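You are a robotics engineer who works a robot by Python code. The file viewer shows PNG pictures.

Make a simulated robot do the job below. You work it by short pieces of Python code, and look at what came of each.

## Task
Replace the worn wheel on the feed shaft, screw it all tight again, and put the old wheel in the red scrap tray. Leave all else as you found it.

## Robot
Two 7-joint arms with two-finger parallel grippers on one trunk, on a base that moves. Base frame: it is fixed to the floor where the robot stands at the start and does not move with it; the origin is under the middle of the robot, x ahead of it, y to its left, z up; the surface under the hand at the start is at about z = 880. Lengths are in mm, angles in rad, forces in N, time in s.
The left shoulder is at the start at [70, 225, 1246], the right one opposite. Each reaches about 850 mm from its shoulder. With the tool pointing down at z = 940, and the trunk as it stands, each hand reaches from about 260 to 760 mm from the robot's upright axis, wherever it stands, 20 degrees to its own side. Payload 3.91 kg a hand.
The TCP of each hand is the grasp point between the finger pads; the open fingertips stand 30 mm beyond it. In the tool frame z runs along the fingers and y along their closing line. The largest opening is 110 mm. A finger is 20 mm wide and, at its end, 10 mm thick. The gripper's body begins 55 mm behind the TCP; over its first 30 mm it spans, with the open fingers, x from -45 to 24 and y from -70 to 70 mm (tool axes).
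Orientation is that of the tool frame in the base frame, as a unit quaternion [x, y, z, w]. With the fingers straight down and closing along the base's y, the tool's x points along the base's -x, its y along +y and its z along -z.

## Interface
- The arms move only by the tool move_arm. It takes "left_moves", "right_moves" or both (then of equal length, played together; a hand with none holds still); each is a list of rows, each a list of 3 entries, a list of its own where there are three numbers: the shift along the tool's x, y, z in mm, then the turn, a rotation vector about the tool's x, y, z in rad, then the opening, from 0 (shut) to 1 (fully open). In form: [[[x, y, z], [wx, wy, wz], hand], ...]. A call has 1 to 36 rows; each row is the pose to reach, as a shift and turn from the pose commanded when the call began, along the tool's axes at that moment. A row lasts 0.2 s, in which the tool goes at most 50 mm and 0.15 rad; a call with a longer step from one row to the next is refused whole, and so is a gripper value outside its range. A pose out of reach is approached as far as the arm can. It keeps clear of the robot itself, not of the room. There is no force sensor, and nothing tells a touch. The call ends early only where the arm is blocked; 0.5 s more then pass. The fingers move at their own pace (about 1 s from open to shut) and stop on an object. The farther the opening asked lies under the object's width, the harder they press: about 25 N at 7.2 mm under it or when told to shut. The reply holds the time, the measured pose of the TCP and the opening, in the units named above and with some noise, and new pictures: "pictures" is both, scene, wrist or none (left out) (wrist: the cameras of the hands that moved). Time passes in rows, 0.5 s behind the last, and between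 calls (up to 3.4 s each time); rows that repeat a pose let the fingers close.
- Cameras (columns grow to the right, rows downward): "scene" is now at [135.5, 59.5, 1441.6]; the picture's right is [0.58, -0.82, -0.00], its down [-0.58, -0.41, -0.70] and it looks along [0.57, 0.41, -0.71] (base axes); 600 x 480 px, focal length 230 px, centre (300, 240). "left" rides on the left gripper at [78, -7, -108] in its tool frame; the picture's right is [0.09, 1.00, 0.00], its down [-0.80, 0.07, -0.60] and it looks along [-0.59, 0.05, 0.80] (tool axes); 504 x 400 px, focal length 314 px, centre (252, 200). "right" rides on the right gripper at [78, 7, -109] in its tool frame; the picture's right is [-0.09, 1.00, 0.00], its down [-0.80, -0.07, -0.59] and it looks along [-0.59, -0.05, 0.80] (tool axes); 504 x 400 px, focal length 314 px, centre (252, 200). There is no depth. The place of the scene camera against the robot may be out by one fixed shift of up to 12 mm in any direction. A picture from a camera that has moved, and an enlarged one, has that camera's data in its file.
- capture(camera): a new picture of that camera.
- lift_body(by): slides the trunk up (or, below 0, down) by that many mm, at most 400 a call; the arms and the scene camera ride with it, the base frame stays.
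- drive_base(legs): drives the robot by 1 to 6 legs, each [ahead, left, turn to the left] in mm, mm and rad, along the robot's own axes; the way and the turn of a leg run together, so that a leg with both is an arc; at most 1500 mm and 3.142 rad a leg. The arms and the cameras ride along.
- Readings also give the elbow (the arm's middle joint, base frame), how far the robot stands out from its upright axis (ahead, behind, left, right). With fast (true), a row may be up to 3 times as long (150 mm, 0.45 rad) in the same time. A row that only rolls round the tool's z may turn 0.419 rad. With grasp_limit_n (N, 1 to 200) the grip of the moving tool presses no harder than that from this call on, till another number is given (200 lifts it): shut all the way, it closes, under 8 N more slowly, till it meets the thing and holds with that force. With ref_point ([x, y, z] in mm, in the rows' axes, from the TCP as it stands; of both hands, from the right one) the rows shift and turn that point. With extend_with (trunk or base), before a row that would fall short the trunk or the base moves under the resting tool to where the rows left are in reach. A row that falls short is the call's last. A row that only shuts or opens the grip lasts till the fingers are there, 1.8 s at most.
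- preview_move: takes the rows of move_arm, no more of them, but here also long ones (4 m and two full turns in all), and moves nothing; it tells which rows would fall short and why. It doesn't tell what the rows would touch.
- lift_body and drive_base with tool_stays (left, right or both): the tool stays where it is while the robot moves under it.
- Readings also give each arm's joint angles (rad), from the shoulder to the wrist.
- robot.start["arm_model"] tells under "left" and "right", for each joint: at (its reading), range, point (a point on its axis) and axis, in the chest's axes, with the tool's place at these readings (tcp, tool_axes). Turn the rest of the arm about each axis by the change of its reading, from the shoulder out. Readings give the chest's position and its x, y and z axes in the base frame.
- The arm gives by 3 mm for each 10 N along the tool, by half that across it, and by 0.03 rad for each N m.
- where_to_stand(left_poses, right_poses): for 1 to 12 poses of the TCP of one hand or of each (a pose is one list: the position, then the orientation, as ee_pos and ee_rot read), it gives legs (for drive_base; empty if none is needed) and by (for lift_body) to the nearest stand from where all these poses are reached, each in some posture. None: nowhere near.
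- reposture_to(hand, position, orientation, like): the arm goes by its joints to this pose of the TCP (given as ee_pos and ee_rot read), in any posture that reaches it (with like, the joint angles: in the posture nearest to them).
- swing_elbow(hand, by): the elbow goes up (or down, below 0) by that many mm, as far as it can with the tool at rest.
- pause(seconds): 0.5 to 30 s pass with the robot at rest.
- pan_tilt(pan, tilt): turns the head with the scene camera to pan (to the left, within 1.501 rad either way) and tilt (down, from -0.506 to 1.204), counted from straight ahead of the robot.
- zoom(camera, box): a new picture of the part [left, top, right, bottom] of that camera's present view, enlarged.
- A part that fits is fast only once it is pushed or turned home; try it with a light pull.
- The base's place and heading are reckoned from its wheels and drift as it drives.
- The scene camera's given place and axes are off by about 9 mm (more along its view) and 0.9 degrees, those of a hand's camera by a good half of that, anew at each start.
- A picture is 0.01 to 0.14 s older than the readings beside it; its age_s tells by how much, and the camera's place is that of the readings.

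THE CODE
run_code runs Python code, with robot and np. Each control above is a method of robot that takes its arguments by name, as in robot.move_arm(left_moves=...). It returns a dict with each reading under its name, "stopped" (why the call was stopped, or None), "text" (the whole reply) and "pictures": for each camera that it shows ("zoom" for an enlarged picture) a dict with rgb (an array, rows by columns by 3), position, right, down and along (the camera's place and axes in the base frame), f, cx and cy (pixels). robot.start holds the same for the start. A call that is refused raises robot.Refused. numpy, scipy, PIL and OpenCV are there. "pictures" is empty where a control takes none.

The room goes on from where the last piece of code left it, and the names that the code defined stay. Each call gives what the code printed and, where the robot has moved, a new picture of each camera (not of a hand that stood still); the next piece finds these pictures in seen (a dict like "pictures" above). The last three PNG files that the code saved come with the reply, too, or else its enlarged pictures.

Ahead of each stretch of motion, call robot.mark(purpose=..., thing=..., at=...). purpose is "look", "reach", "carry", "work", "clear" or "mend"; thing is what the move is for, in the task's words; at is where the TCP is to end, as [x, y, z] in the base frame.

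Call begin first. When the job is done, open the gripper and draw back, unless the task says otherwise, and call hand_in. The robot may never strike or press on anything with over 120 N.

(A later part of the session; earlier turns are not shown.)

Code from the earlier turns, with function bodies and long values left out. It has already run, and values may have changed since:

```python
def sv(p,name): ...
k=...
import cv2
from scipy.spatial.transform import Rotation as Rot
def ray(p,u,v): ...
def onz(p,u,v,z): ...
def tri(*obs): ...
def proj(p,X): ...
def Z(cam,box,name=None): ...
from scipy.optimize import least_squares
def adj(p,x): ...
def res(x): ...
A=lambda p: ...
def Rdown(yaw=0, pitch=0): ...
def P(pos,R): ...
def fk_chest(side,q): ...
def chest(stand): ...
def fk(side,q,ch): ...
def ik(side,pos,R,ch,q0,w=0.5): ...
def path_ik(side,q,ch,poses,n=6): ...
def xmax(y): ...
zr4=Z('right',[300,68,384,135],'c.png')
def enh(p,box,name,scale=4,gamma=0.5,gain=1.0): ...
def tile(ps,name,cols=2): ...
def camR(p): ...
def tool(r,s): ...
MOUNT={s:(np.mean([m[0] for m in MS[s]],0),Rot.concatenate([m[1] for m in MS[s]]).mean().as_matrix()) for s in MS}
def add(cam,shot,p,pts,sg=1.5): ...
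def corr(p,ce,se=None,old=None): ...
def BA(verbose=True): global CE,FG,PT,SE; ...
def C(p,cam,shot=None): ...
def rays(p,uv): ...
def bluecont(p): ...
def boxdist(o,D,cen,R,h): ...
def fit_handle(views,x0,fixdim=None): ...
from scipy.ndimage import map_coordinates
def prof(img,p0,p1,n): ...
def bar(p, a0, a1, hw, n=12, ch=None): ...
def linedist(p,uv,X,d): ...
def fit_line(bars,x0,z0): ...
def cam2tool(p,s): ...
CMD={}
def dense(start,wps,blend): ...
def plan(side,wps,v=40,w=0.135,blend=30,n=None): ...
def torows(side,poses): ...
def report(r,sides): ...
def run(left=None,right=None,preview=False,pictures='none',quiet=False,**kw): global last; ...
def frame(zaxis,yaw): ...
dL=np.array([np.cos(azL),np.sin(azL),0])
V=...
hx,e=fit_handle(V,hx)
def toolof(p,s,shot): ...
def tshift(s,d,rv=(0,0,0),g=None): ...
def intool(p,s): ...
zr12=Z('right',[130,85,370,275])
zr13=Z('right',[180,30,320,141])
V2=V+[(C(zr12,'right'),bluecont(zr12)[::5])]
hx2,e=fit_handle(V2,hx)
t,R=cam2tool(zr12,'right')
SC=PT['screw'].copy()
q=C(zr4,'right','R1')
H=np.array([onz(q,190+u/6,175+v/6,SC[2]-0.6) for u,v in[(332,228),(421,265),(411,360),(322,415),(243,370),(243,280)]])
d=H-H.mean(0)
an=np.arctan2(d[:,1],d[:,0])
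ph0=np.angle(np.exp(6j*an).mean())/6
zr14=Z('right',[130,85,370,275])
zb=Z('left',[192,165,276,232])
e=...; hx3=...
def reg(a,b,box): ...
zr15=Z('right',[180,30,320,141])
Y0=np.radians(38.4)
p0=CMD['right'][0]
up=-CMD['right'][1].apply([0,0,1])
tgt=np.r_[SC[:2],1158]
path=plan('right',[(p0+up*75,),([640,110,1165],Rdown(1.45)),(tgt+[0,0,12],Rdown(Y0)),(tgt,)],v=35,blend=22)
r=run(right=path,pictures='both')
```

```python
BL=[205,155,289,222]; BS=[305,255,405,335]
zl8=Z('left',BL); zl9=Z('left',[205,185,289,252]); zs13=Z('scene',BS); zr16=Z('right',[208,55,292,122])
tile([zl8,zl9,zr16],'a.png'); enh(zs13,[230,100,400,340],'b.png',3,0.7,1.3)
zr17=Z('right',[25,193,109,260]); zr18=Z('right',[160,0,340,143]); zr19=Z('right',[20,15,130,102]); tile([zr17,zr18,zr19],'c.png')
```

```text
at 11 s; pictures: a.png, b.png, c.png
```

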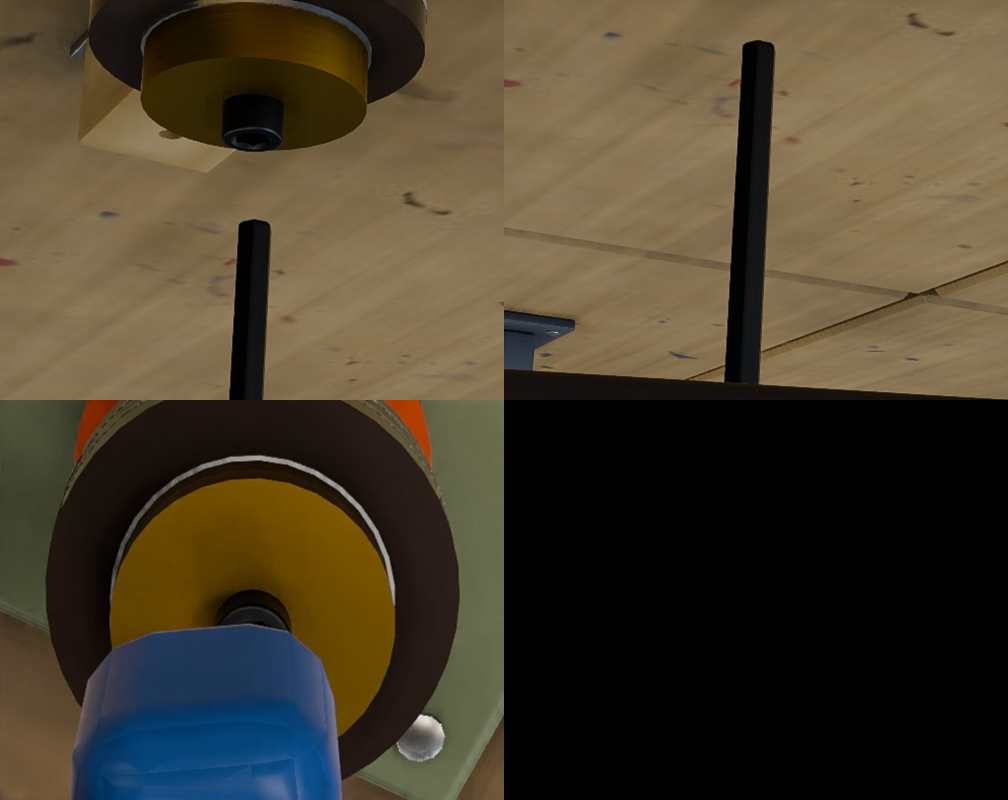

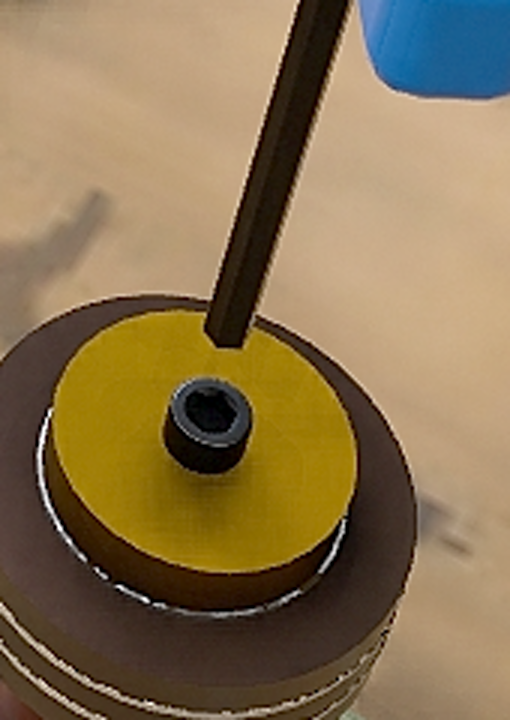

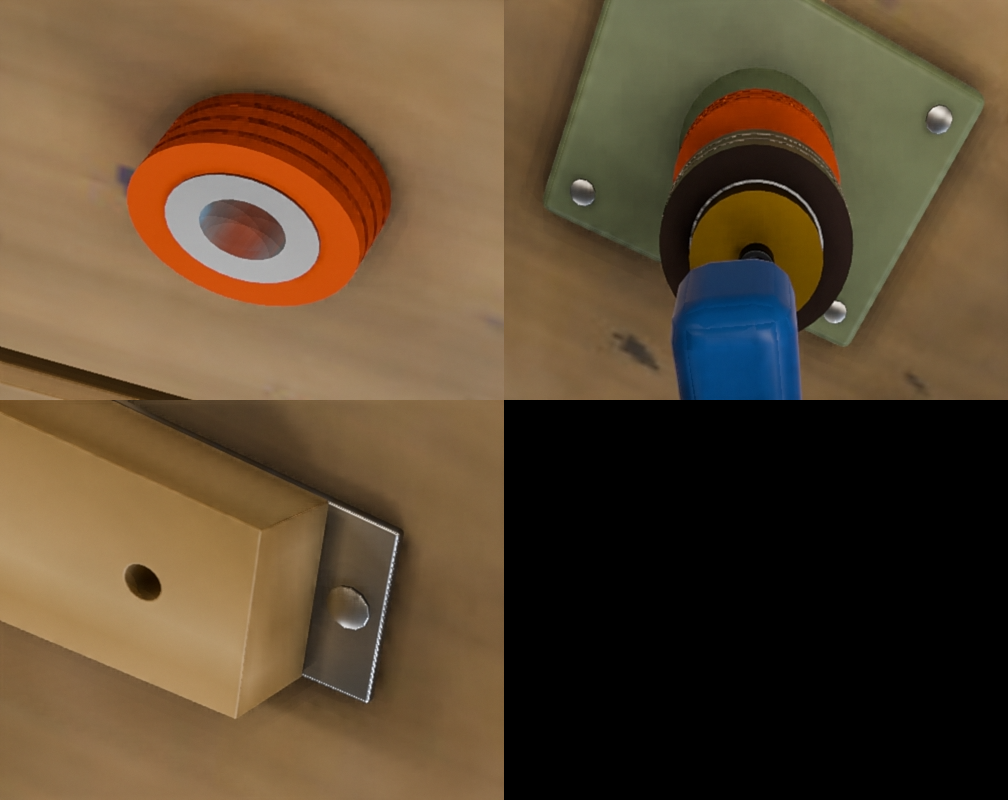

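```python
add('right','R4',zr17,dict(nw=(242,229)))
add('right','R4',zr18,dict(FR=(78,192),NL=(434,119),FL=(330,312)))
add('right','R4',zr19,dict(h2=(143,182),bNL=(260,131),bFL=(236,318),r1=(349,208),pNL=(402,133),pFL=(368,302)))
BA(False); print({k:PT[k] for k in('screw','nw','hk')}); SC=PT['screw'].copy()
def projn(p,X):
    q=np.asarray(X,float)-p['position']; z=q@p['along']
    return np.c_[p['cx']+p['f']*(q@p['right'])/z,p['cy']+p['f']*(q@p['down'])/z]
def circ(c,r,n=72):
    a=np.linspace(0,2*np.pi,n,endpoint=False); return np.c_[c[0]+r*np.cos(a),c[1]+r*np.sin(a),np.full(n,c[2])]
def edges(g,uv,nrm,hw,pol):
    N=int(hw*8)+1; s=np.linspace(-hw,hw,N); out=[];st=[]
    for c,n in zip(uv-.5,nrm):
        t=np.array([-n[1],n[0]]); pr=np.mean([prof(g,c-n*hw+t*k,c+n*hw+t*k,N) for k in(-1,0,1)],0)
        gr=np.gradient(cv2.GaussianBlur(pr[None],(0,0),2.5)[0]); gr=gr*pol if pol else abs(gr)
        i=min(max(np.argmax(gr),3),N-4); w=np.clip(gr[i-3:i+4]-gr[i]*.5,1e-9,None); out.append((s[i-3:i+4]*w).sum()/w.sum()); st.append(gr[i])
    return np.array(out),np.array(st)
def hull(uv,step=3):
    h=cv2.convexHull(uv.astype(np.float32))[:,0].astype(float); h=np.r_[h,h[:1]]; d=np.r_[0,np.linalg.norm(np.diff(h,axis=0),axis=1).cumsum()]
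    s=np.arange(0,d[-1],step); P_=np.c_[np.interp(s,d,h[:,0]),np.interp(s,d,h[:,1])]
    T=np.roll(P_,-1,0)-np.roll(P_,1,0); T/=np.linalg.norm(T,axis=1)[:,None]; Nn=np.c_[T[:,1],-T[:,0]]
    if ((P_-P_.mean(0))*Nn).sum()<0: Nn=-Nn
    return P_,Nn
def fitshift(g,uv,nrm,pol,hws=(12,6,4),grow=False):
    sh=np.zeros(3)
    for hw in hws:
        e,st=edges(g,uv+sh[:2]+nrm*sh[2],nrm,hw,pol); M=np.c_[nrm,np.ones(len(nrm))] if grow else nrm
        s=least_squares(lambda x:np.r_[M@x-e,.02*x],np.zeros(M.shape[1]),loss='cauchy',f_scale=.7); sh[:M.shape[1]]+=s.x
    return sh,np.median(abs(s.fun))
def updir(p,X):
    d=proj(p,X+[0,0,1])-proj(p,X); return d/np.linalg.norm(d),np.linalg.norm(d)
def anchor(p,cam,rise=0,c=None):
    # shift the picture's centre so that the screw head's outline falls on its model
    c=SC if c is None else c; q=C(p,cam); g=p['rgb'][...,0].astype(float)
    uv,n=hull(projn(q,np.r_[circ(c+[0,0,rise-.3],5),circ(c+[0,0,-6+rise],5)]),2); u,_=updir(q,c)
    k=(n@u)<.45
    if rise>0.3: k&=abs(n@u)<.45
    sh,e=fitshift(g,uv[k],n[k],1,grow=True)
    q['cx']+=sh[0];q['cy']+=sh[1]; return q,sh,e
def keyfit(views,z0,z1,guess=(0,0),hw=32):
    B=[]
    for q in views:
        a0=proj(q,np.r_[SC[:2]+guess,z0]); 
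        for zz in np.arange(z1,z0,-2.):
            a1=proj(q,np.r_[SC[:2]+guess,zz]); h_,w_=q['rgb'].shape[:2]
            if 20<a1[0]<w_-20 and 5<a1[1]<h_-22: break
        B.append((q,bar(q,a0-.5,a1-.5,hw*q['f']/1885*300/np.dot(SC-q['position'],q['along']),n=14,ch=0)))
    x,f=fit_line(B,[SC[0],SC[1],0,0],SC[2]); X=np.r_[x[:2],SC[2]];d=np.r_[x[2:],1]
    return x[:2]-SC[:2],x[2:],f.std(),[round(abs(np.median(linedist(p,L,X,d)-linedist(p,R,X,d))),2) for p,(L,R) in B],B
def tipz(q,off,tilt,zlo,zhi):
    zs=np.arange(zlo,zhi,.05); uv=projn(q,np.c_[SC[0]+off[0]+tilt[0]*(zs-SC[2]),SC[1]+off[1]+tilt[1]*(zs-SC[2]),zs])-.5
    g=q['rgb'][...,0].astype(float); pr=map_coordinates(g,[uv[:,1],uv[:,0]],order=1); gr=np.gradient(cv2.GaussianBlur(pr[None],(0,0),3)[0])
    v=SC-q['position']; return zs[np.argmin(gr)]+2.3*abs(v[2])/np.linalg.norm(v[:2])
qL,sh,e=anchor(zl8,'left'); print(sh,e); qS,sh,e=anchor(zs13,'scene'); print(sh,e)
off,tilt,e,wd,B=keyfit([qL,qS],SC[2]+22,SC[2]+60); print('off',off,'tilt',tilt*1000,e,wd,'tip',tipz(qL,off,tilt,SC[2]+5,SC[2]+25)-SC[2])
def show(q,B=None,pts=(),box=None,sc=2):
    im=cv2.resize(q['rgb'],None,fx=sc,fy=sc,interpolation=cv2.INTER_CUBIC); im=(255*(im/255.)**.65).astype(np.uint8)
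    A_=[] if B is None else list(B[0])+list(B[1])
    for u in A_: cv2.circle(im,(int(u[0]*sc),int(u[1]*sc)),1,(255,0,0),-1)
    for X in pts:
        for u in projn(q,X): cv2.circle(im,(int(u[0]*sc),int(u[1]*sc)),0,(0,255,0),-1)
    return im if box is None else im[box[1]*sc:box[3]*sc,box[0]*sc:box[2]*sc]
M=[circ(SC,5),circ(SC-[0,0,6],5),circ(SC-[0,0,6],17.5)]
tile([show(qL,B[0][1],M,[120,20,390,400]),show(qS,B[1][1],M,[220,20,440,400])],'a.png')
```

```text
{'screw': array([ 543.62,  292.97, 1026.65]), 'nw': array([903.02, 194.16, 902.6 ]), 'hk': array([655.83,  68.8 , 919.67])}
[-2.98  1.72 -1.48] 0.0661778529462381
[ 1.65  0.35 -0.5 ] 0.05917991820878
off [0.58 1.41] tilt [ 5.02 -3.69] 0.024238123400976752 [np.float64(5.02), np.float64(5.04)] tip 14.535588629347103
at 11 s; pictures: a.png
```

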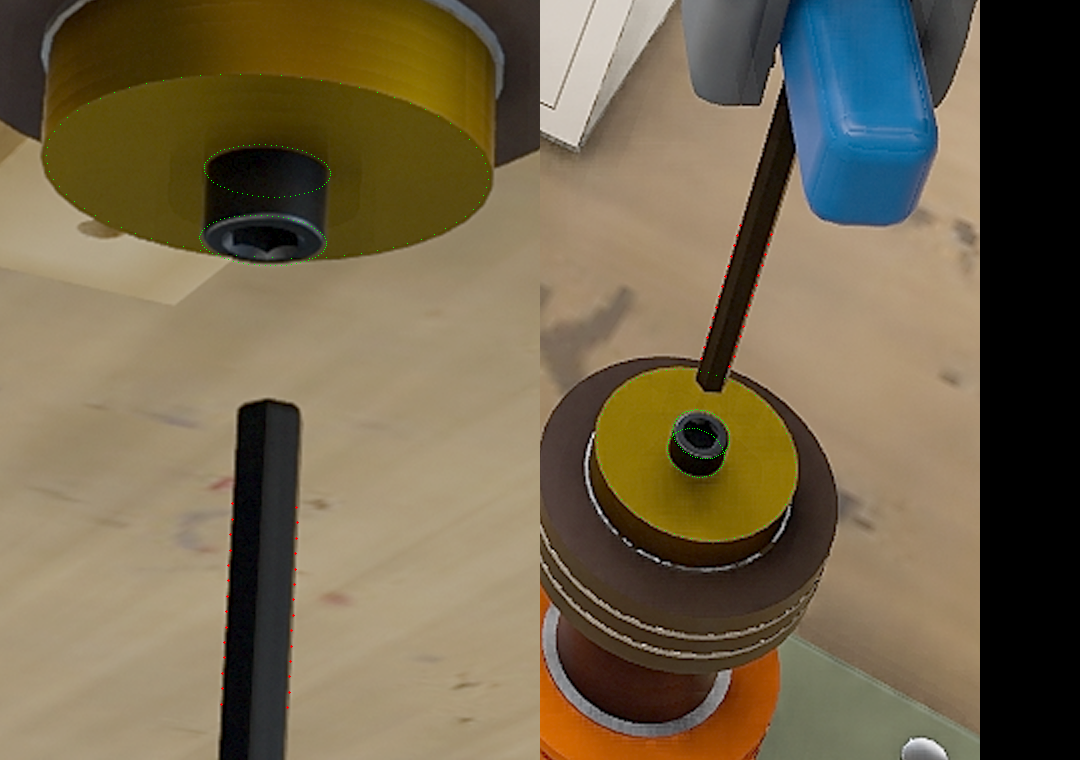

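```python
zr20=Z('right',[130,85,370,275]); print('handle moved',reg(zr14,zr20,[205,50,280,140]),reg(zr14,zr20,[232,300,292,380]))
qR=C(zr16,'right'); g=zr16['rgb'][...,0].astype(float)
uv,n=hull(projn(qR,circ(SC-[0,0,6],17.4)),4); k=(uv[:,1]<230)
sh,e=fitshift(g,uv[k],n[k],-1,hws=(20,8,4),grow=True); print(sh,e)
uv0=proj(qR,SC-[0,0,6])+sh[:2]; qt=intool(zr16,'right')
for z in (136,137,138): print(z,onz(qt,*uv0,z))
t,R=cam2tool(zr16,'right'); print(t, R.inv().apply(np.r_[off,0]), R.inv().apply(np.r_[tilt,0])*1000)
```

```text
Traceback (most recent call last):
  File "code29", line 2, in <module>
    zr20=Z('right',[130,85,370,275]); print('handle moved',reg(zr14,zr20,[205,50,280,140]),reg(zr14,zr20,[232,300,292,380]))
                                                           ~~~^^^^^^^^^^^^^^^^^^^^^^^^^^^^
  File "code26", line 4, in reg
    W=np.eye(2,3,dtype=np.float32); cc,W=cv2.findTransformECC(A_,B_,W,cv2.MOTION_TRANSLATION,(3,100,1e-5),None,5); return W[:,2],round(cc,3)
                                         ~~~~~~~~~~~~~~~~~~~~^^^^^^^^^^^^^^^^^^^^^^^^^^^^^^^^^^^^^^^^^^^^^^^^^^^^
cv2.error: OpenCV(4.12.0) /io/opencv/modules/video/src/ecc.cpp:589: error: (-7:Iterations do not converge) The algorithm stopped before its convergence. The correlation is going to be minimized. Images may be uncorrelated or non-overlapped in function 'findTransformECC'
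at 11 s; pictures: 085_zoom.png
```

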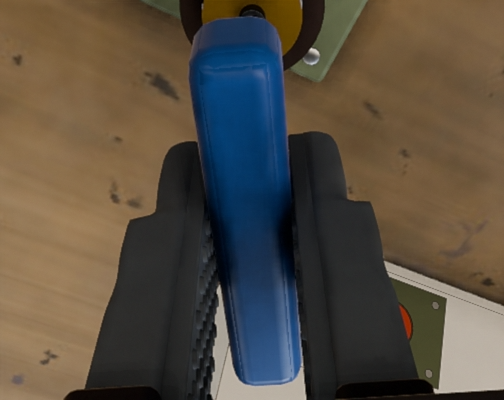

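```python
def hends(p):
    im=p['rgb'].astype(float); g=im[...,2]-im[...,0]
    o=[]
    for uv,n in(([[222,19],[232,18],[243,17.5],[252,17.5]],[0,-1]),([[255,385],[265,385],[275,385],[283,384]],[0,1]),([[191,62],[191,72],[192,82]],[-1,0]),([[283,60],[284,70],[285,80]],[1,0]),([[233,365],[234,370]],[-1,0]),([[301,355],[301,362]],[1,0])):
        uv=np.array(uv,float); e,st=edges(g,uv,np.tile(np.array(n,float),(len(uv),1)),12,-1); o.append(np.median(e))
    return np.array(o)
print(hends(zr12),hends(zr14),hends(zr20))
qR=C(zr16,'right'); g=zr16['rgb'][...,0].astype(float)
uv,n=hull(projn(qR,circ(SC-[0,0,6],17.4)),4); k=(uv[:,1]<230)
sh,e=fitshift(g,uv[k],n[k],-1,hws=(20,8,4),grow=True); print(sh,e)
uv0=proj(qR,SC-[0,0,6])+sh[:2]; qt=intool(zr16,'right')
for z in (136,137,138): print(z,onz(qt,*uv0,z))
t,R=cam2tool(zr16,'right'); print(t, R.inv().apply(np.r_[off,0]), R.inv().apply(np.r_[tilt,0])*1000)
```

```text
[-0.24  0.23  0.48  0.74  1.01 -0.63] [ 0.12  0.38  2.75 -1.53  0.01 -0.01] [ 0.37  0.38  1.99 -1.74 -1.01 -0.14]
[  0.9  -10.69   3.92] 0.19947218512940362
136 [  4.92   0.34 136.  ]
137 [  4.61   0.31 137.  ]
138 [  4.31   0.28 138.  ]
[ 545.62  295.31 1158.03] [-1.33  0.74 -0.  ] [-1.64 -6.01  0.03]
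at 11 s; pictures: none, as the robot has not moved
```

```python
q2=dict(qR); q2['cx']+=sh[0]; q2['cy']+=sh[1]
tile([show(qR,None,M),show(q2,None,M)],'a.png')
print(SE['R4'][:3],SE['R4'][3:]*1000,CE['right'][:3],CE['right'][3:]*1000)
t,R=toolof(zr16,'right','R4'); print(t,R.as_matrix()*1000,R.inv().apply(SC-t))
```

```text
[-0.39 -0.12 -0.1 ] [-0.43  1.66  0.21] [-0.45 -3.55  7.1 ] [2.89 5.35 1.02]
[ 545.04  295.16 1157.8 ] [[-783.87 -620.92    2.26]
 [-620.93  783.86   -3.43]
 [   0.36   -4.1  -999.99]] [  2.43  -0.29 131.16]
at 11 s; pictures: none, as the robot has not moved
```

View /workdir/runs/start0/a.png

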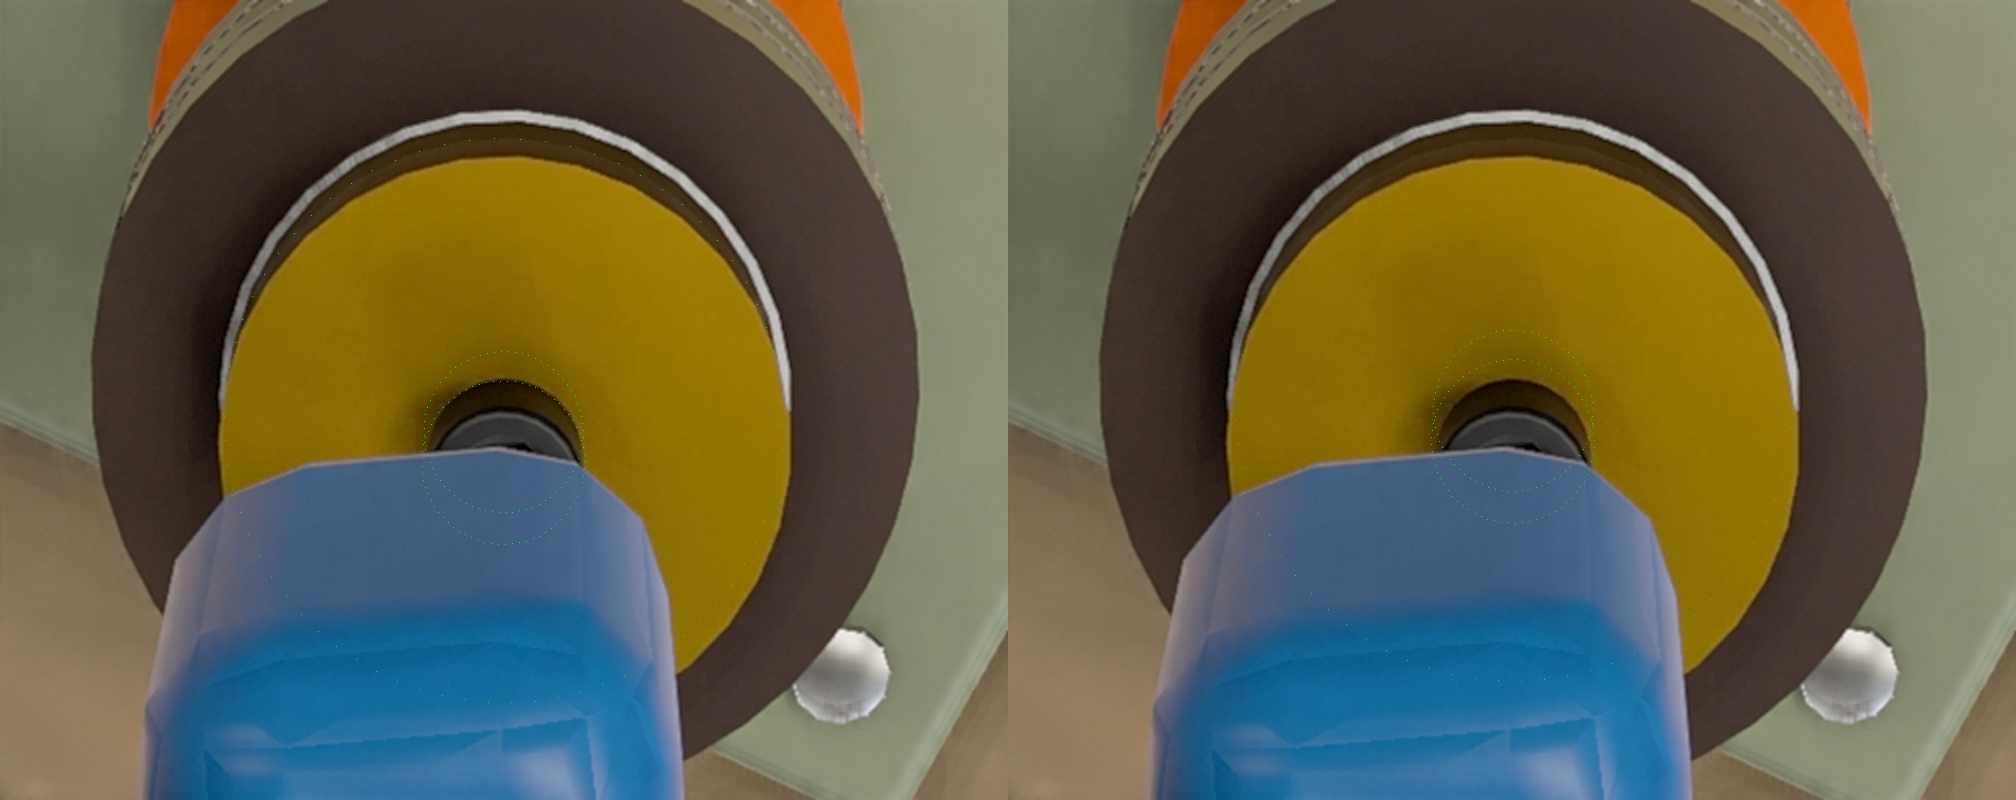

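```python
def wshift(s,d,rz=0,g=None):
    p,R,g0=CMD[s]; return (p+np.array(d,float),Rot.from_euler('z',rz)*R,g0 if g is None else g)
def look(rise=0,z0=None,pic=True,tip=True):
    global qL,qS
    a_=Z('left',BL); b_=Z('scene',BS)
    qL,s1,e1=anchor(a_,'left',rise); qS,s2,e2=anchor(b_,'scene',rise)
    z0=SC[2]+rise+(z0 or 14)
    off,tilt,e,wd,B=keyfit([qL,qS],z0,SC[2]+58)
    print('anch',s1,s2,'off',off,'tilt',tilt*1000,'res %.2f'%e,wd,('tip %.2f'%(tipz(qL,off,tilt,SC[2]+rise+.5,SC[2]+25)-SC[2])) if tip else '')
    if pic:
        Mm=[circ(SC+[0,0,rise],4.8,24)]
        tile([show(qL,B[0][1],Mm,[170,50,340,250],3),show(qS,B[1][1],Mm,[260,120,400,320],3)],'a.png')
    return off,tilt
w_=wshift('right',[-0.58,-1.41,-12.5])
robot.mark(purpose='carry',thing='hex key into the screw',at=[float(x) for x in w_[0]])
r=run(right=plan('right',[w_],v=8))
off,tilt=look()
```

```text
t 12.2 stopped None
right cmd [ 542.92  291.49 1145.5 ] ee-cmd [-0.42  0.81 -0.6 ] rot [-0.57 -4.44  0.5 ] 
   open 15.0 q [2.34, -0.129, -1.923, 1.457, -1.199, 0.803, 2.646]
anch [-1.53 -2.66 -1.37] [ 0.88  0.87 -0.54] off [-0.56 -1.09] tilt [ 5.72 -4.27] res 0.03 [np.float64(5.02), np.float64(5.07)] tip 1.78
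at 12 s; pictures: scene, right, a.png
```

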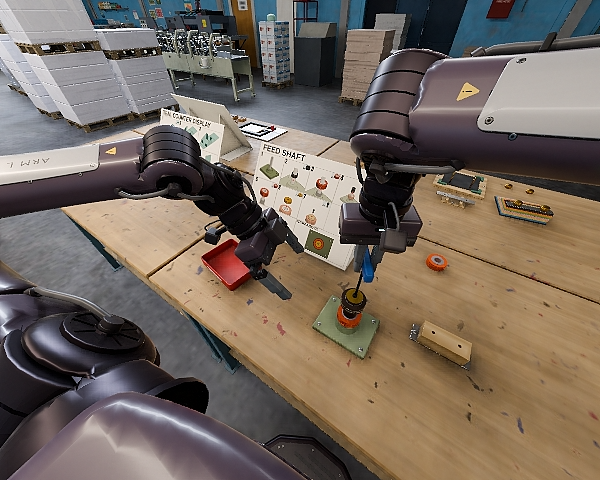

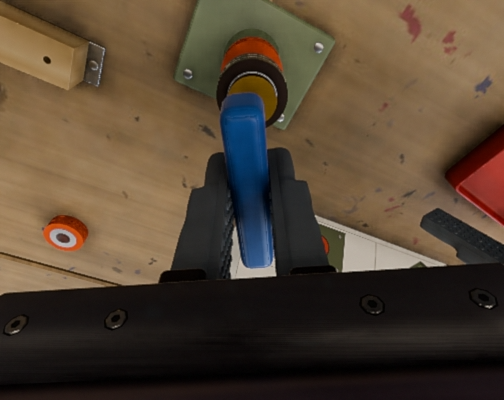

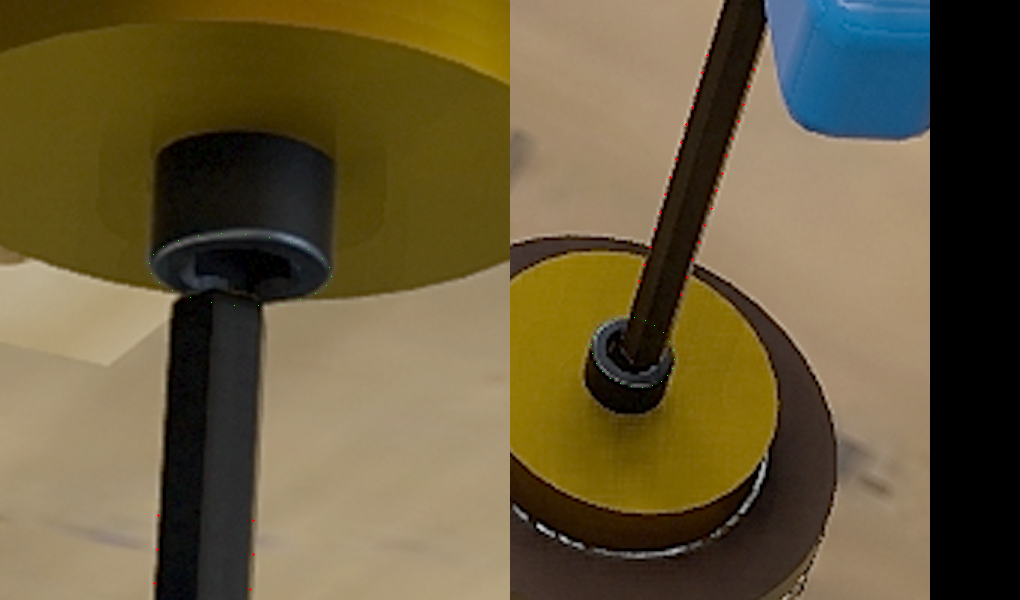

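```python
r=run(right=[wshift('right',[0.5,1.0,-1.2])])
off,tilt=look()
```

```text
t 12.8 stopped None
right cmd [ 543.42  292.49 1144.3 ] ee-cmd [1.58 1.31 0.2 ] rot [-1.23 -2.55  2.39] 
   open 15.0 q [2.337, -0.133, -1.927, 1.45, -1.197, 0.803, 2.644]
anch [-0.28 -3.34 -1.39] [ 1.03  0.9  -0.55] off [ 0.34 -0.44] tilt [ 4.33 -2.93] res 0.02 [np.float64(5.04), np.float64(5.02)] tip 18.88
at 13 s; pictures: scene, a.png
```

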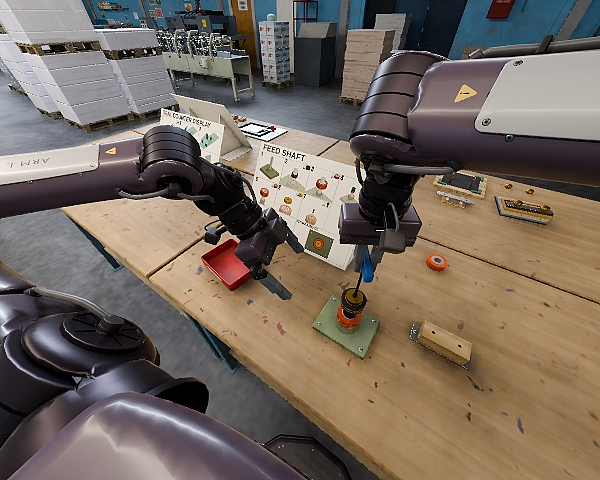

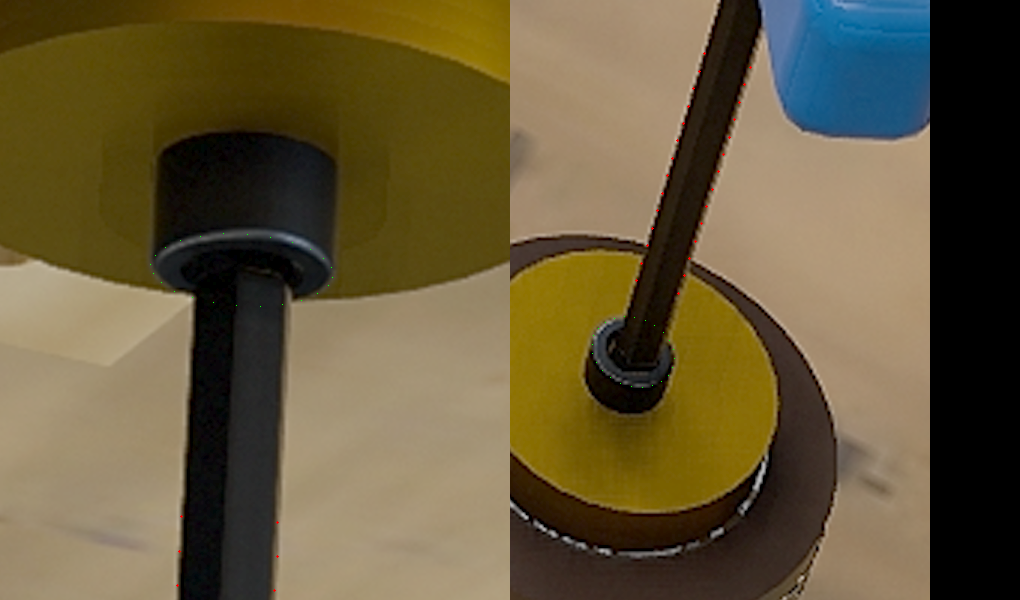

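```python
zsA=Z('scene',BS); zrA=Z('right',[160,0,340,143])
w_=wshift('right',[-0.3,0.4,-5.3])
robot.mark(purpose='work',thing='screw',at=[float(x) for x in w_[0]])
r=run(right=plan('right',[w_],n=2))
off,tilt=look(tip=False)
zsB=Z('scene',BS)
print(reg(zsA,zsB,[355,60,440,130]),reg(zsA,zsB,[230,250,370,340]), updir(qS,SC+[0,0,100]))
```

```text
t 13.4 stopped None
right cmd [ 543.12  292.89 1139.  ] ee-cmd [1.58 0.61 0.9 ] rot [-3.12 -3.21  0.5 ] 
   open 15.0 q [2.328, -0.133, -1.925, 1.457, -1.194, 0.791, 2.651]
anch [-1.3  -2.33 -1.42] [ 1.26  0.67 -0.51] off [-0.28  0.04] tilt [ 3.22 -2.94] res 0.03 [np.float64(5.03), np.float64(5.04)] 
(array([-5.37,  7.63], dtype=float32), 0.991) (array([ 0.14, -0.04], dtype=float32), 0.991) (array([ 0.29, -0.96]), np.float64(2.1966798540652626))
at 13 s; pictures: scene, right, a.png
```

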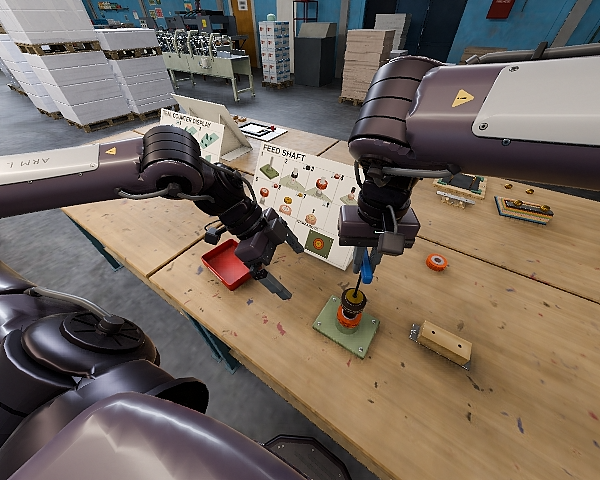

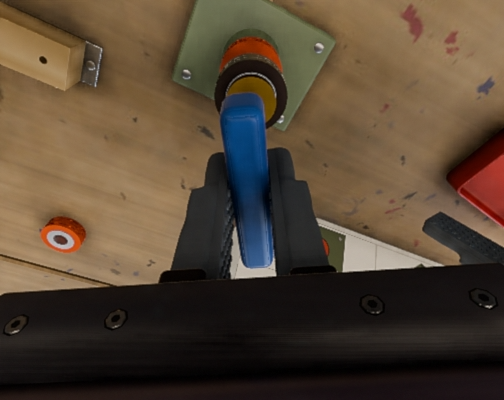

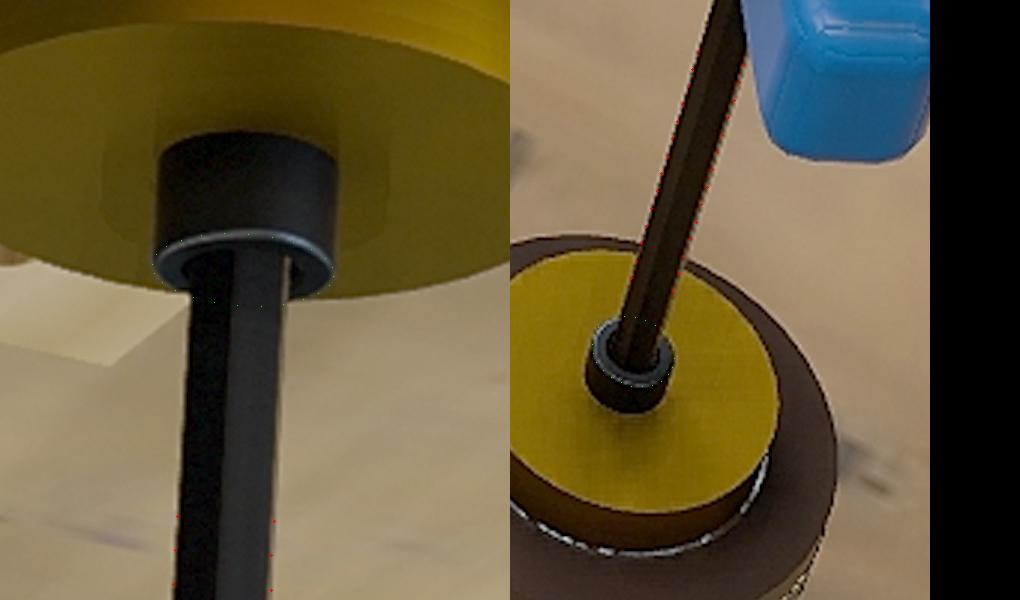

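```python
def roll(s,ang,n,dz=0,d=(0,0,0),ease=True):
    # ang>0: anticlockwise seen from above; dz>0: up; d: extra shift in base axes
    p,R,g=CMD[s]; wt=np.ones(n)
    if ease and n>=3: wt[0]=.6; wt[-1]=.6
    return [(p+R.apply([0,0,-dz*t])+np.array(d)*t,R*Rot.from_rotvec([0,0,-ang*t]),g) for t in wt.cumsum()/wt.sum()]
TURN=0
r=run(right=roll('right',np.pi/3,6,dz=0.1)); TURN+=60
off,tilt=look(tip=False)
```

```text
t 15.0 stopped None
right cmd [ 543.12  292.89 1139.1 ] ee-cmd [1.48 0.61 0.9 ] rot [ 3.03 -2.61  3.46] 
   open 15.0 q [2.477, -0.164, -2.089, 1.525, -0.887, 0.911, 1.775]
anch [-1.47 -2.81 -1.47] [ 0.76  0.74 -0.49] off [-0.05  0.11] tilt [ 3.7  -4.77] res 0.03 [np.float64(4.98), np.float64(5.03)]
at 15 s; pictures: scene, right, a.png
```

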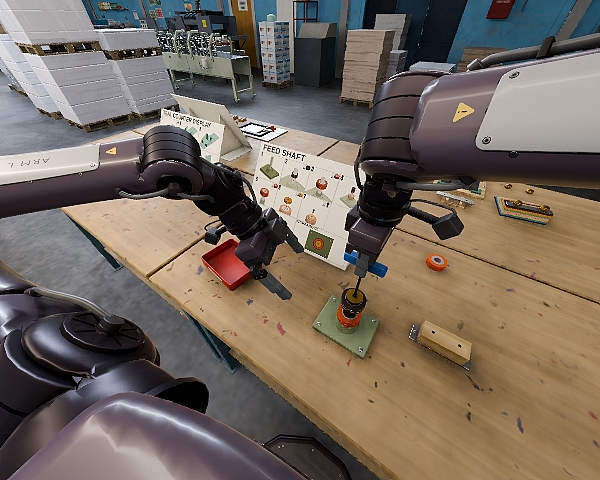

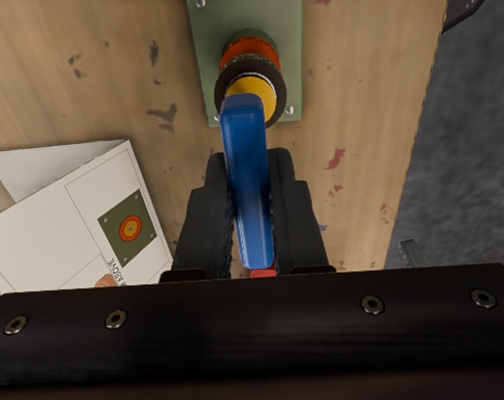

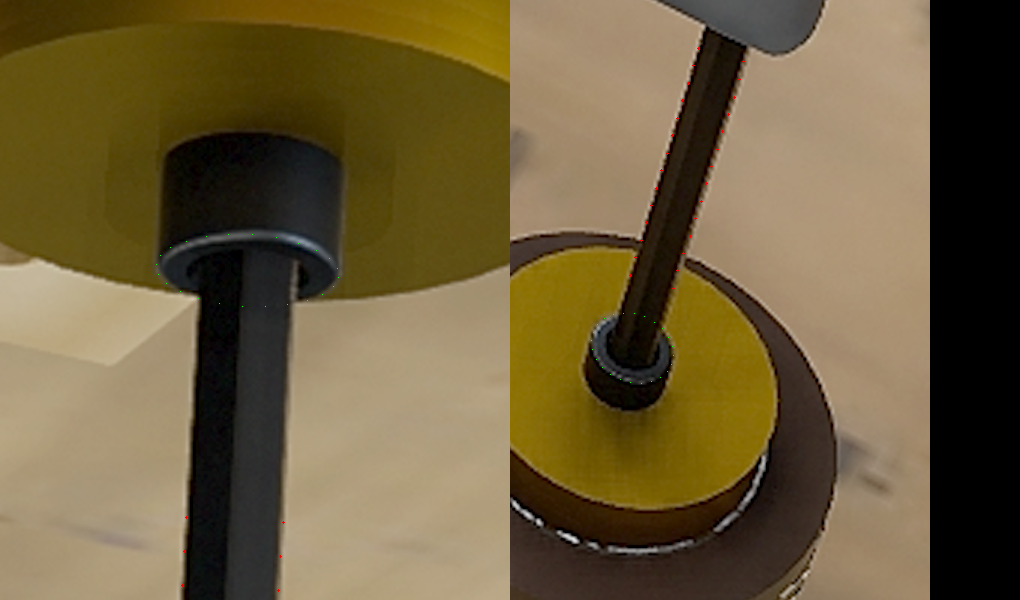

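```python
def rimv(p,uc):
    g=p['rgb'].astype(float)[...,2]; pr=g[:,int(uc)-5:int(uc)+6].mean(1); pr=cv2.GaussianBlur(pr[:,None],(0,0),.8)[:,0]
    lo=112; d=pr[lo:230]; 
    pk=[i for i in range(3,len(d)-4) if d[i]>=d[i-1] and d[i]>d[i+1] and d[i]-d[i-3]>8 and d[i]-d[i+3]>8]
    i=pk[0]+lo; return i+.5*(pr[i-1]-pr[i+1])/(pr[i-1]-2*pr[i]+pr[i+1])
def rise(p=None):
    p=p or qL; sh,cc=reg(zl8,p,[120,2,400,75]); v=rimv(p,252+sh[0])-sh[1]-rimv(zl8,252)
    q=C(zl8,'left'); X=SC-dL*4.6; zs=np.linspace(-1,15,33); vv=np.array([proj(q,X+[0,0,z])[1] for z in zs])-proj(q,X)[1]
    return float(np.interp(v,vv,zs))
print('rise',rise(),rimv(zl8,252))
path=roll('right',np.radians(240),12,dz=0.65)
try:
    r=run(right=path)
except robot.Refused as ex: print(ex)
else:
    TURN+=240; off,tilt=look(rise=0.8,tip=False); print('rise',rise())
```

```text
rise 0.017682364868284388 127.72765353241857
t 17.7 stopped None
right cmd [ 543.12  292.89 1139.75] ee-cmd [-0.12  2.01  1.65] rot [-3.46 -7.48  4.94] 
   open 15.0 q [2.587, -0.208, -2.21, 1.567, -0.623, 0.977, -2.257]
anch [ 1.53 -1.04 -1.56] [ 1.45  1.11 -0.56] off [-0.1   0.16] tilt [-2.1  -3.07] res 0.02 [np.float64(5.03), np.float64(5.06)] 
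rise 0.6443444569024473
at 18 s; pictures: scene, right, a.png
```

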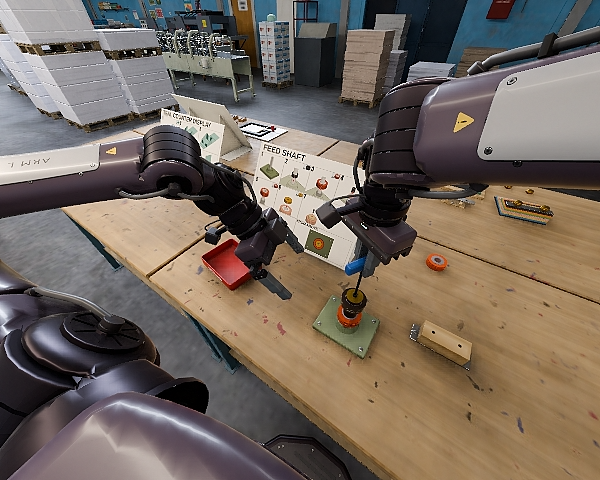

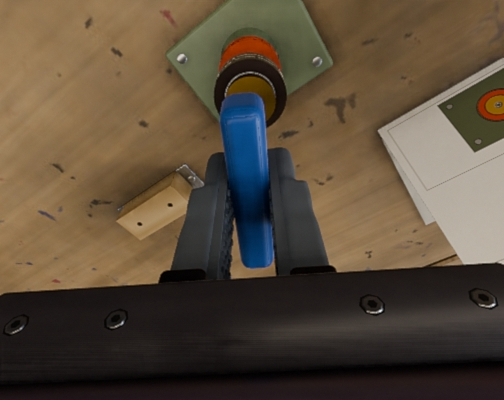

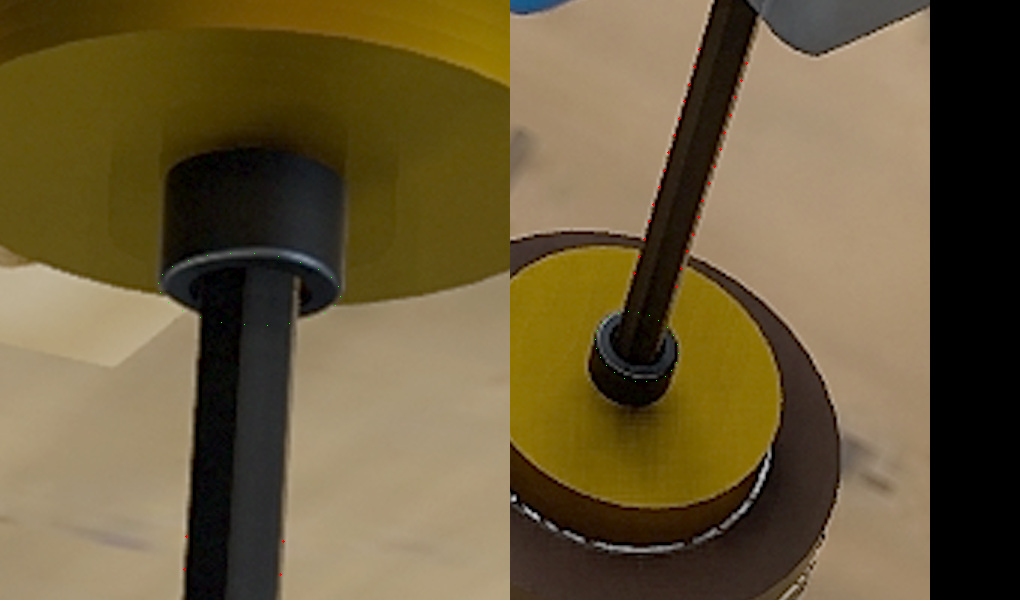

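```python
RISE=0.65
def back(ang,lift=7.5,down=2.0,d=(0,0,0),start=None,n=14):
    sv_=CMD['right']
    if start is not None: CMD['right']=list(start)
    P_=roll('right',0,2,dz=lift); CMD['right']=list(P_[-1])
    P_+=roll('right',ang,n,d=d); CMD['right']=list(P_[-1])
    P_+=roll('right',0,1,dz=-down); CMD['right']=sv_
    return P_
r=run(right=back(-np.radians(303)))
off,tilt=look(rise=RISE); print('rise',rise())
```

```text
t 21.6 stopped None
right cmd [ 543.12  292.89 1145.25] ee-cmd [ 0.78 -0.59  0.05] rot [-0.69 -4.42 -2.17] 
   open 15.0 q [2.279, -0.124, -1.862, 1.424, -1.295, 0.745, 2.648]
anch [-1.85 -1.67 -1.5 ] [ 0.91  1.57 -0.49] off [-0.06 -0.09] tilt [ 1.19 -2.85] res 0.05 [np.float64(4.88), np.float64(5.22)] tip 11.18
rise 0.7206909449911978
at 22 s; pictures: scene, right, a.png
```

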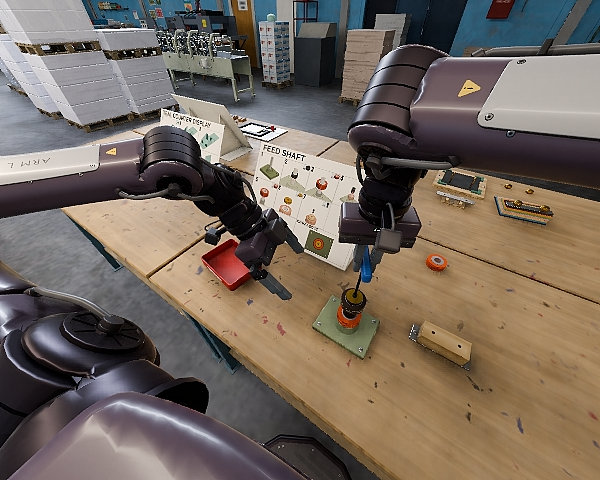

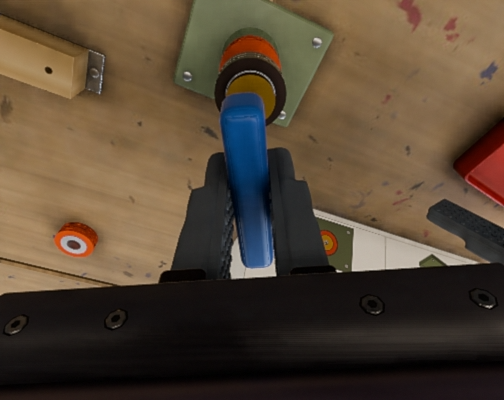

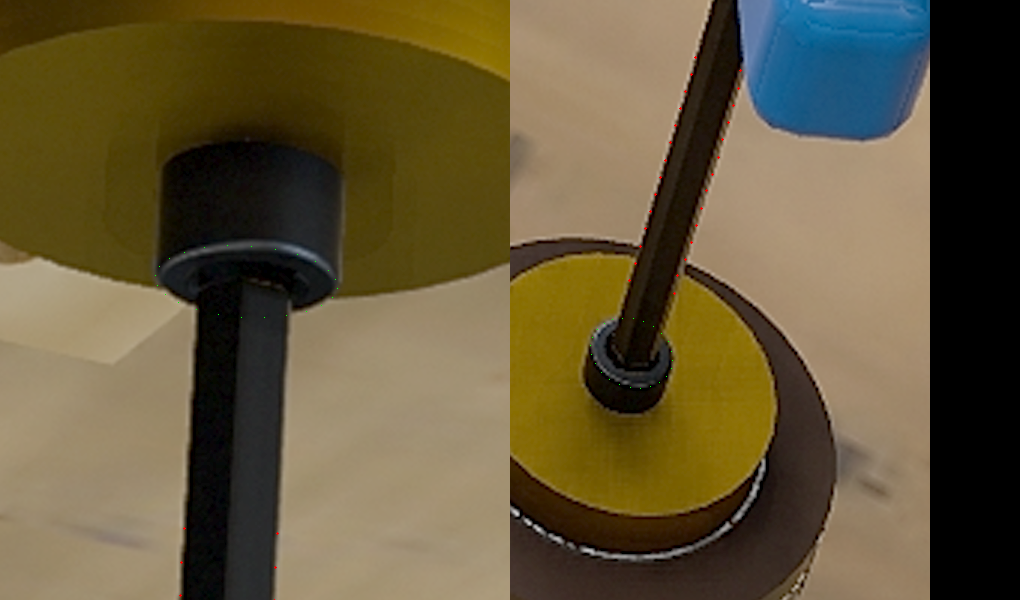

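```python
def chain(s,*fs):
    sv_=CMD[s]; P_=[]
    for f in fs: P_+=f(); CMD[s]=list(P_[-1])
    CMD[s]=sv_; return P_
def cycle(sign,off,ins=5.3,dz=0.83,ang=303):
    c=np.r_[-np.array(off)*(0.7 if np.linalg.norm(off)>0.25 else 0),0]
    return chain('right',lambda:roll('right',0,2,dz=-ins,d=c),lambda:roll('right',sign*np.radians(ang),14,dz=sign*dz),lambda:back(-sign*np.radians(ang),lift=ins+2))
r=run(right=cycle(1,off)); TURN+=300
off,tilt=look(rise=RISE+.83,tip=False); RISE=rise(); print('rise',RISE,TURN)
```

```text
t 28.6 stopped None
right cmd [ 543.12  292.89 1146.08] ee-cmd [-0.92  1.21  0.52] rot [-0.69 -4.42 -4.08] 
   open 15.0 q [2.302, -0.126, -1.883, 1.433, -1.265, 0.77, 2.665]
anch [-1.33 -1.1  -1.48] [ 1.37  1.66 -0.6 ] off [-0.04 -0.74] tilt [ 0.81 -0.13] res 0.05 [np.float64(4.89), np.float64(5.22)] 
rise 1.5194115409168325 600
at 29 s; pictures: scene, a.png
```

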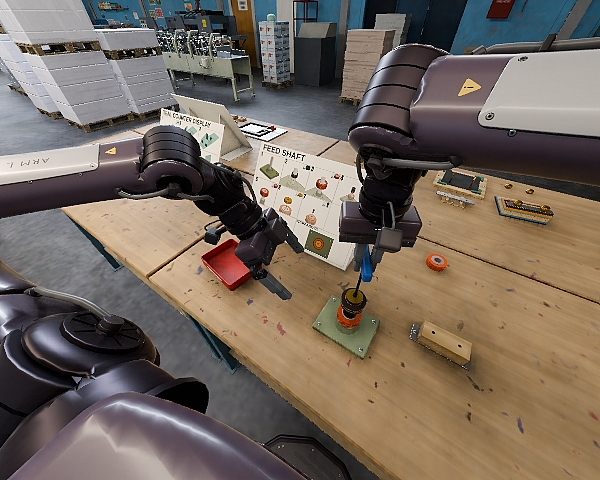

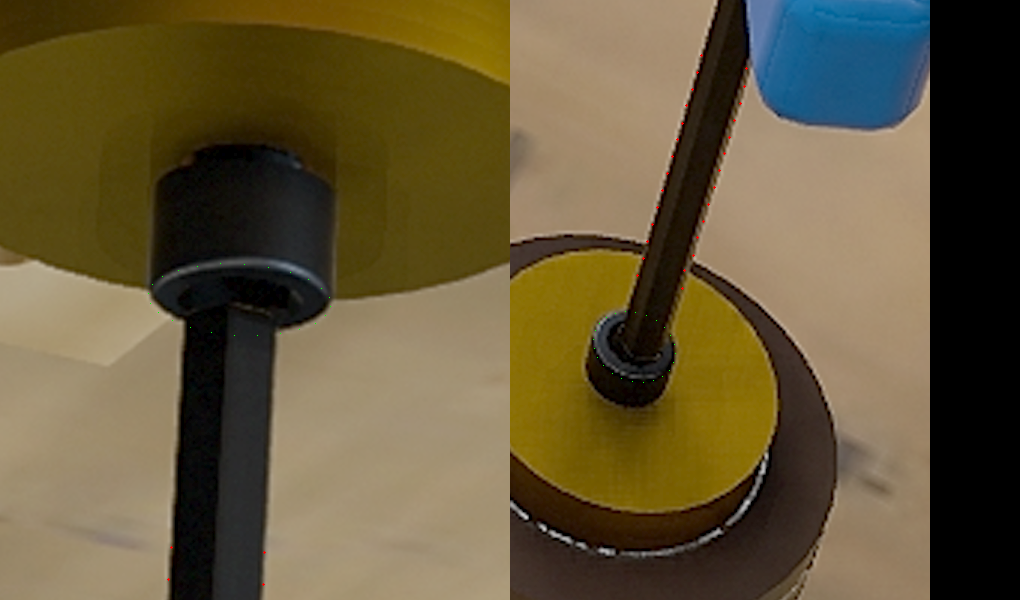

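```python
for i in range(2):
    r=run(right=cycle(1,off)); TURN+=300
    if r['stopped']: break
    prev=RISE; off,tilt=look(rise=RISE+.83,tip=False); RISE=rise(); print('rise',RISE,TURN)
    if abs(RISE-prev-.83)>.2 or np.linalg.norm(off)>1.2: break
```

```text
t 35.6 stopped None
right cmd [ 543.14  293.41 1146.91] ee-cmd [-0.74 -0.41 -0.51] rot [ 1.22 -3.81 -2.17] 
   open 15.0 q [2.285, -0.122, -1.862, 1.428, -1.292, 0.749, 2.653]
anch [-1.73 -1.95 -1.49] [ 0.48  0.94 -0.54] off [-0.95 -0.02] tilt [ 4.31 -0.75] res 0.06 [np.float64(4.9), np.float64(5.24)] 
rise 2.3593534275793338 900
t 42.4 stopped None
right cmd [ 543.81  293.42 1147.74] ee-cmd [2.39 0.88 0.66] rot [-4.42  0.69 -0.27] 
   open 15.0 q [2.304, -0.133, -1.885, 1.417, -1.274, 0.778, 2.648]
anch [ 0.05 -0.76 -1.6 ] [ 1.63  0.59 -0.56] off [ 0.37 -0.19] tilt [9.54 3.18] res 0.03 [np.float64(4.88), np.float64(5.27)] 
rise 3.149016261863539 1200
at 42 s; pictures: scene, a.png
```

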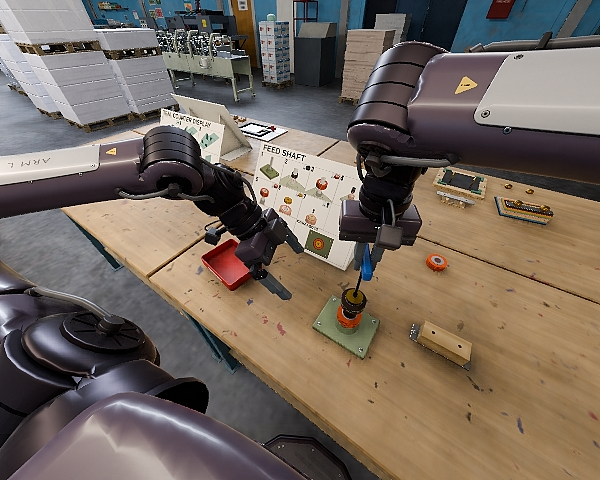

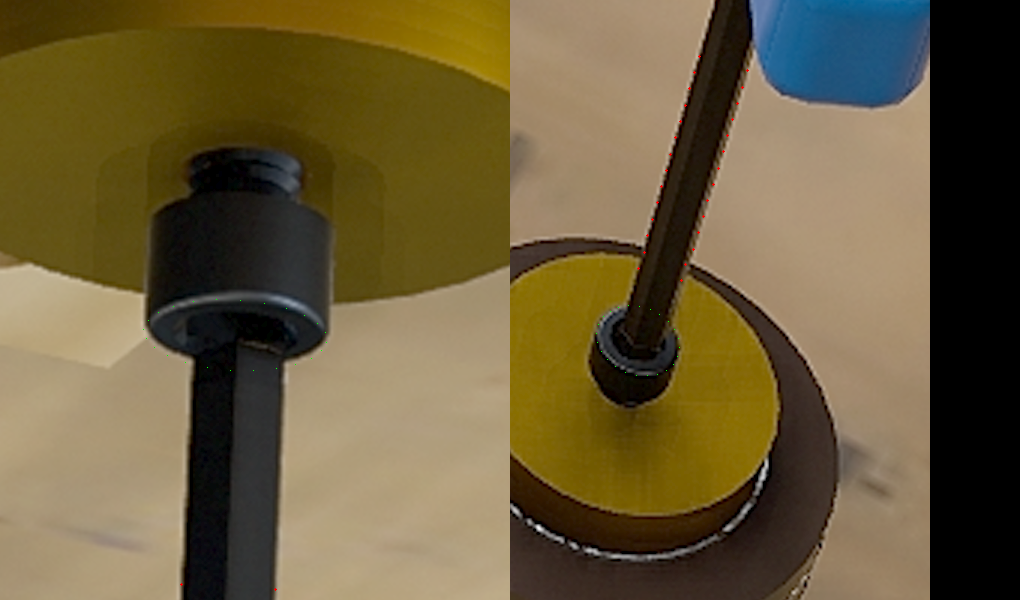

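```python
def stroke(sign,off,ins=5.3,dz=0.83,ang=303,n=14):
    c=np.r_[-np.array(off)*(0.7 if np.linalg.norm(off)>0.25 else 0),0]
    return chain('right',lambda:roll('right',0,2,dz=-ins,d=c),lambda:roll('right',sign*np.radians(ang),n,dz=sign*dz))
r=run(right=stroke(1,off)); TURN+=300
prev=RISE; off,tilt=look(rise=RISE+.83,tip=False); RISE=rise(); print('rise',RISE,TURN)
```

```text
t 46.2 stopped None
right cmd [ 543.55  293.55 1143.27] ee-cmd [-0.05  0.35  1.23] rot [-5.43 -7.11  4.94] 
   open 15.0 q [2.594, -0.211, -2.211, 1.56, -0.62, 0.99, -2.257]
anch [-1.23 -2.69 -1.54] [ 0.14  0.98 -0.64] off [-0.14  0.12] tilt [ 8.27 -5.27] res 0.03 [np.float64(5.02), np.float64(5.03)] 
rise 3.7275681426774234 1500
at 46 s; pictures: scene, right, a.png
```

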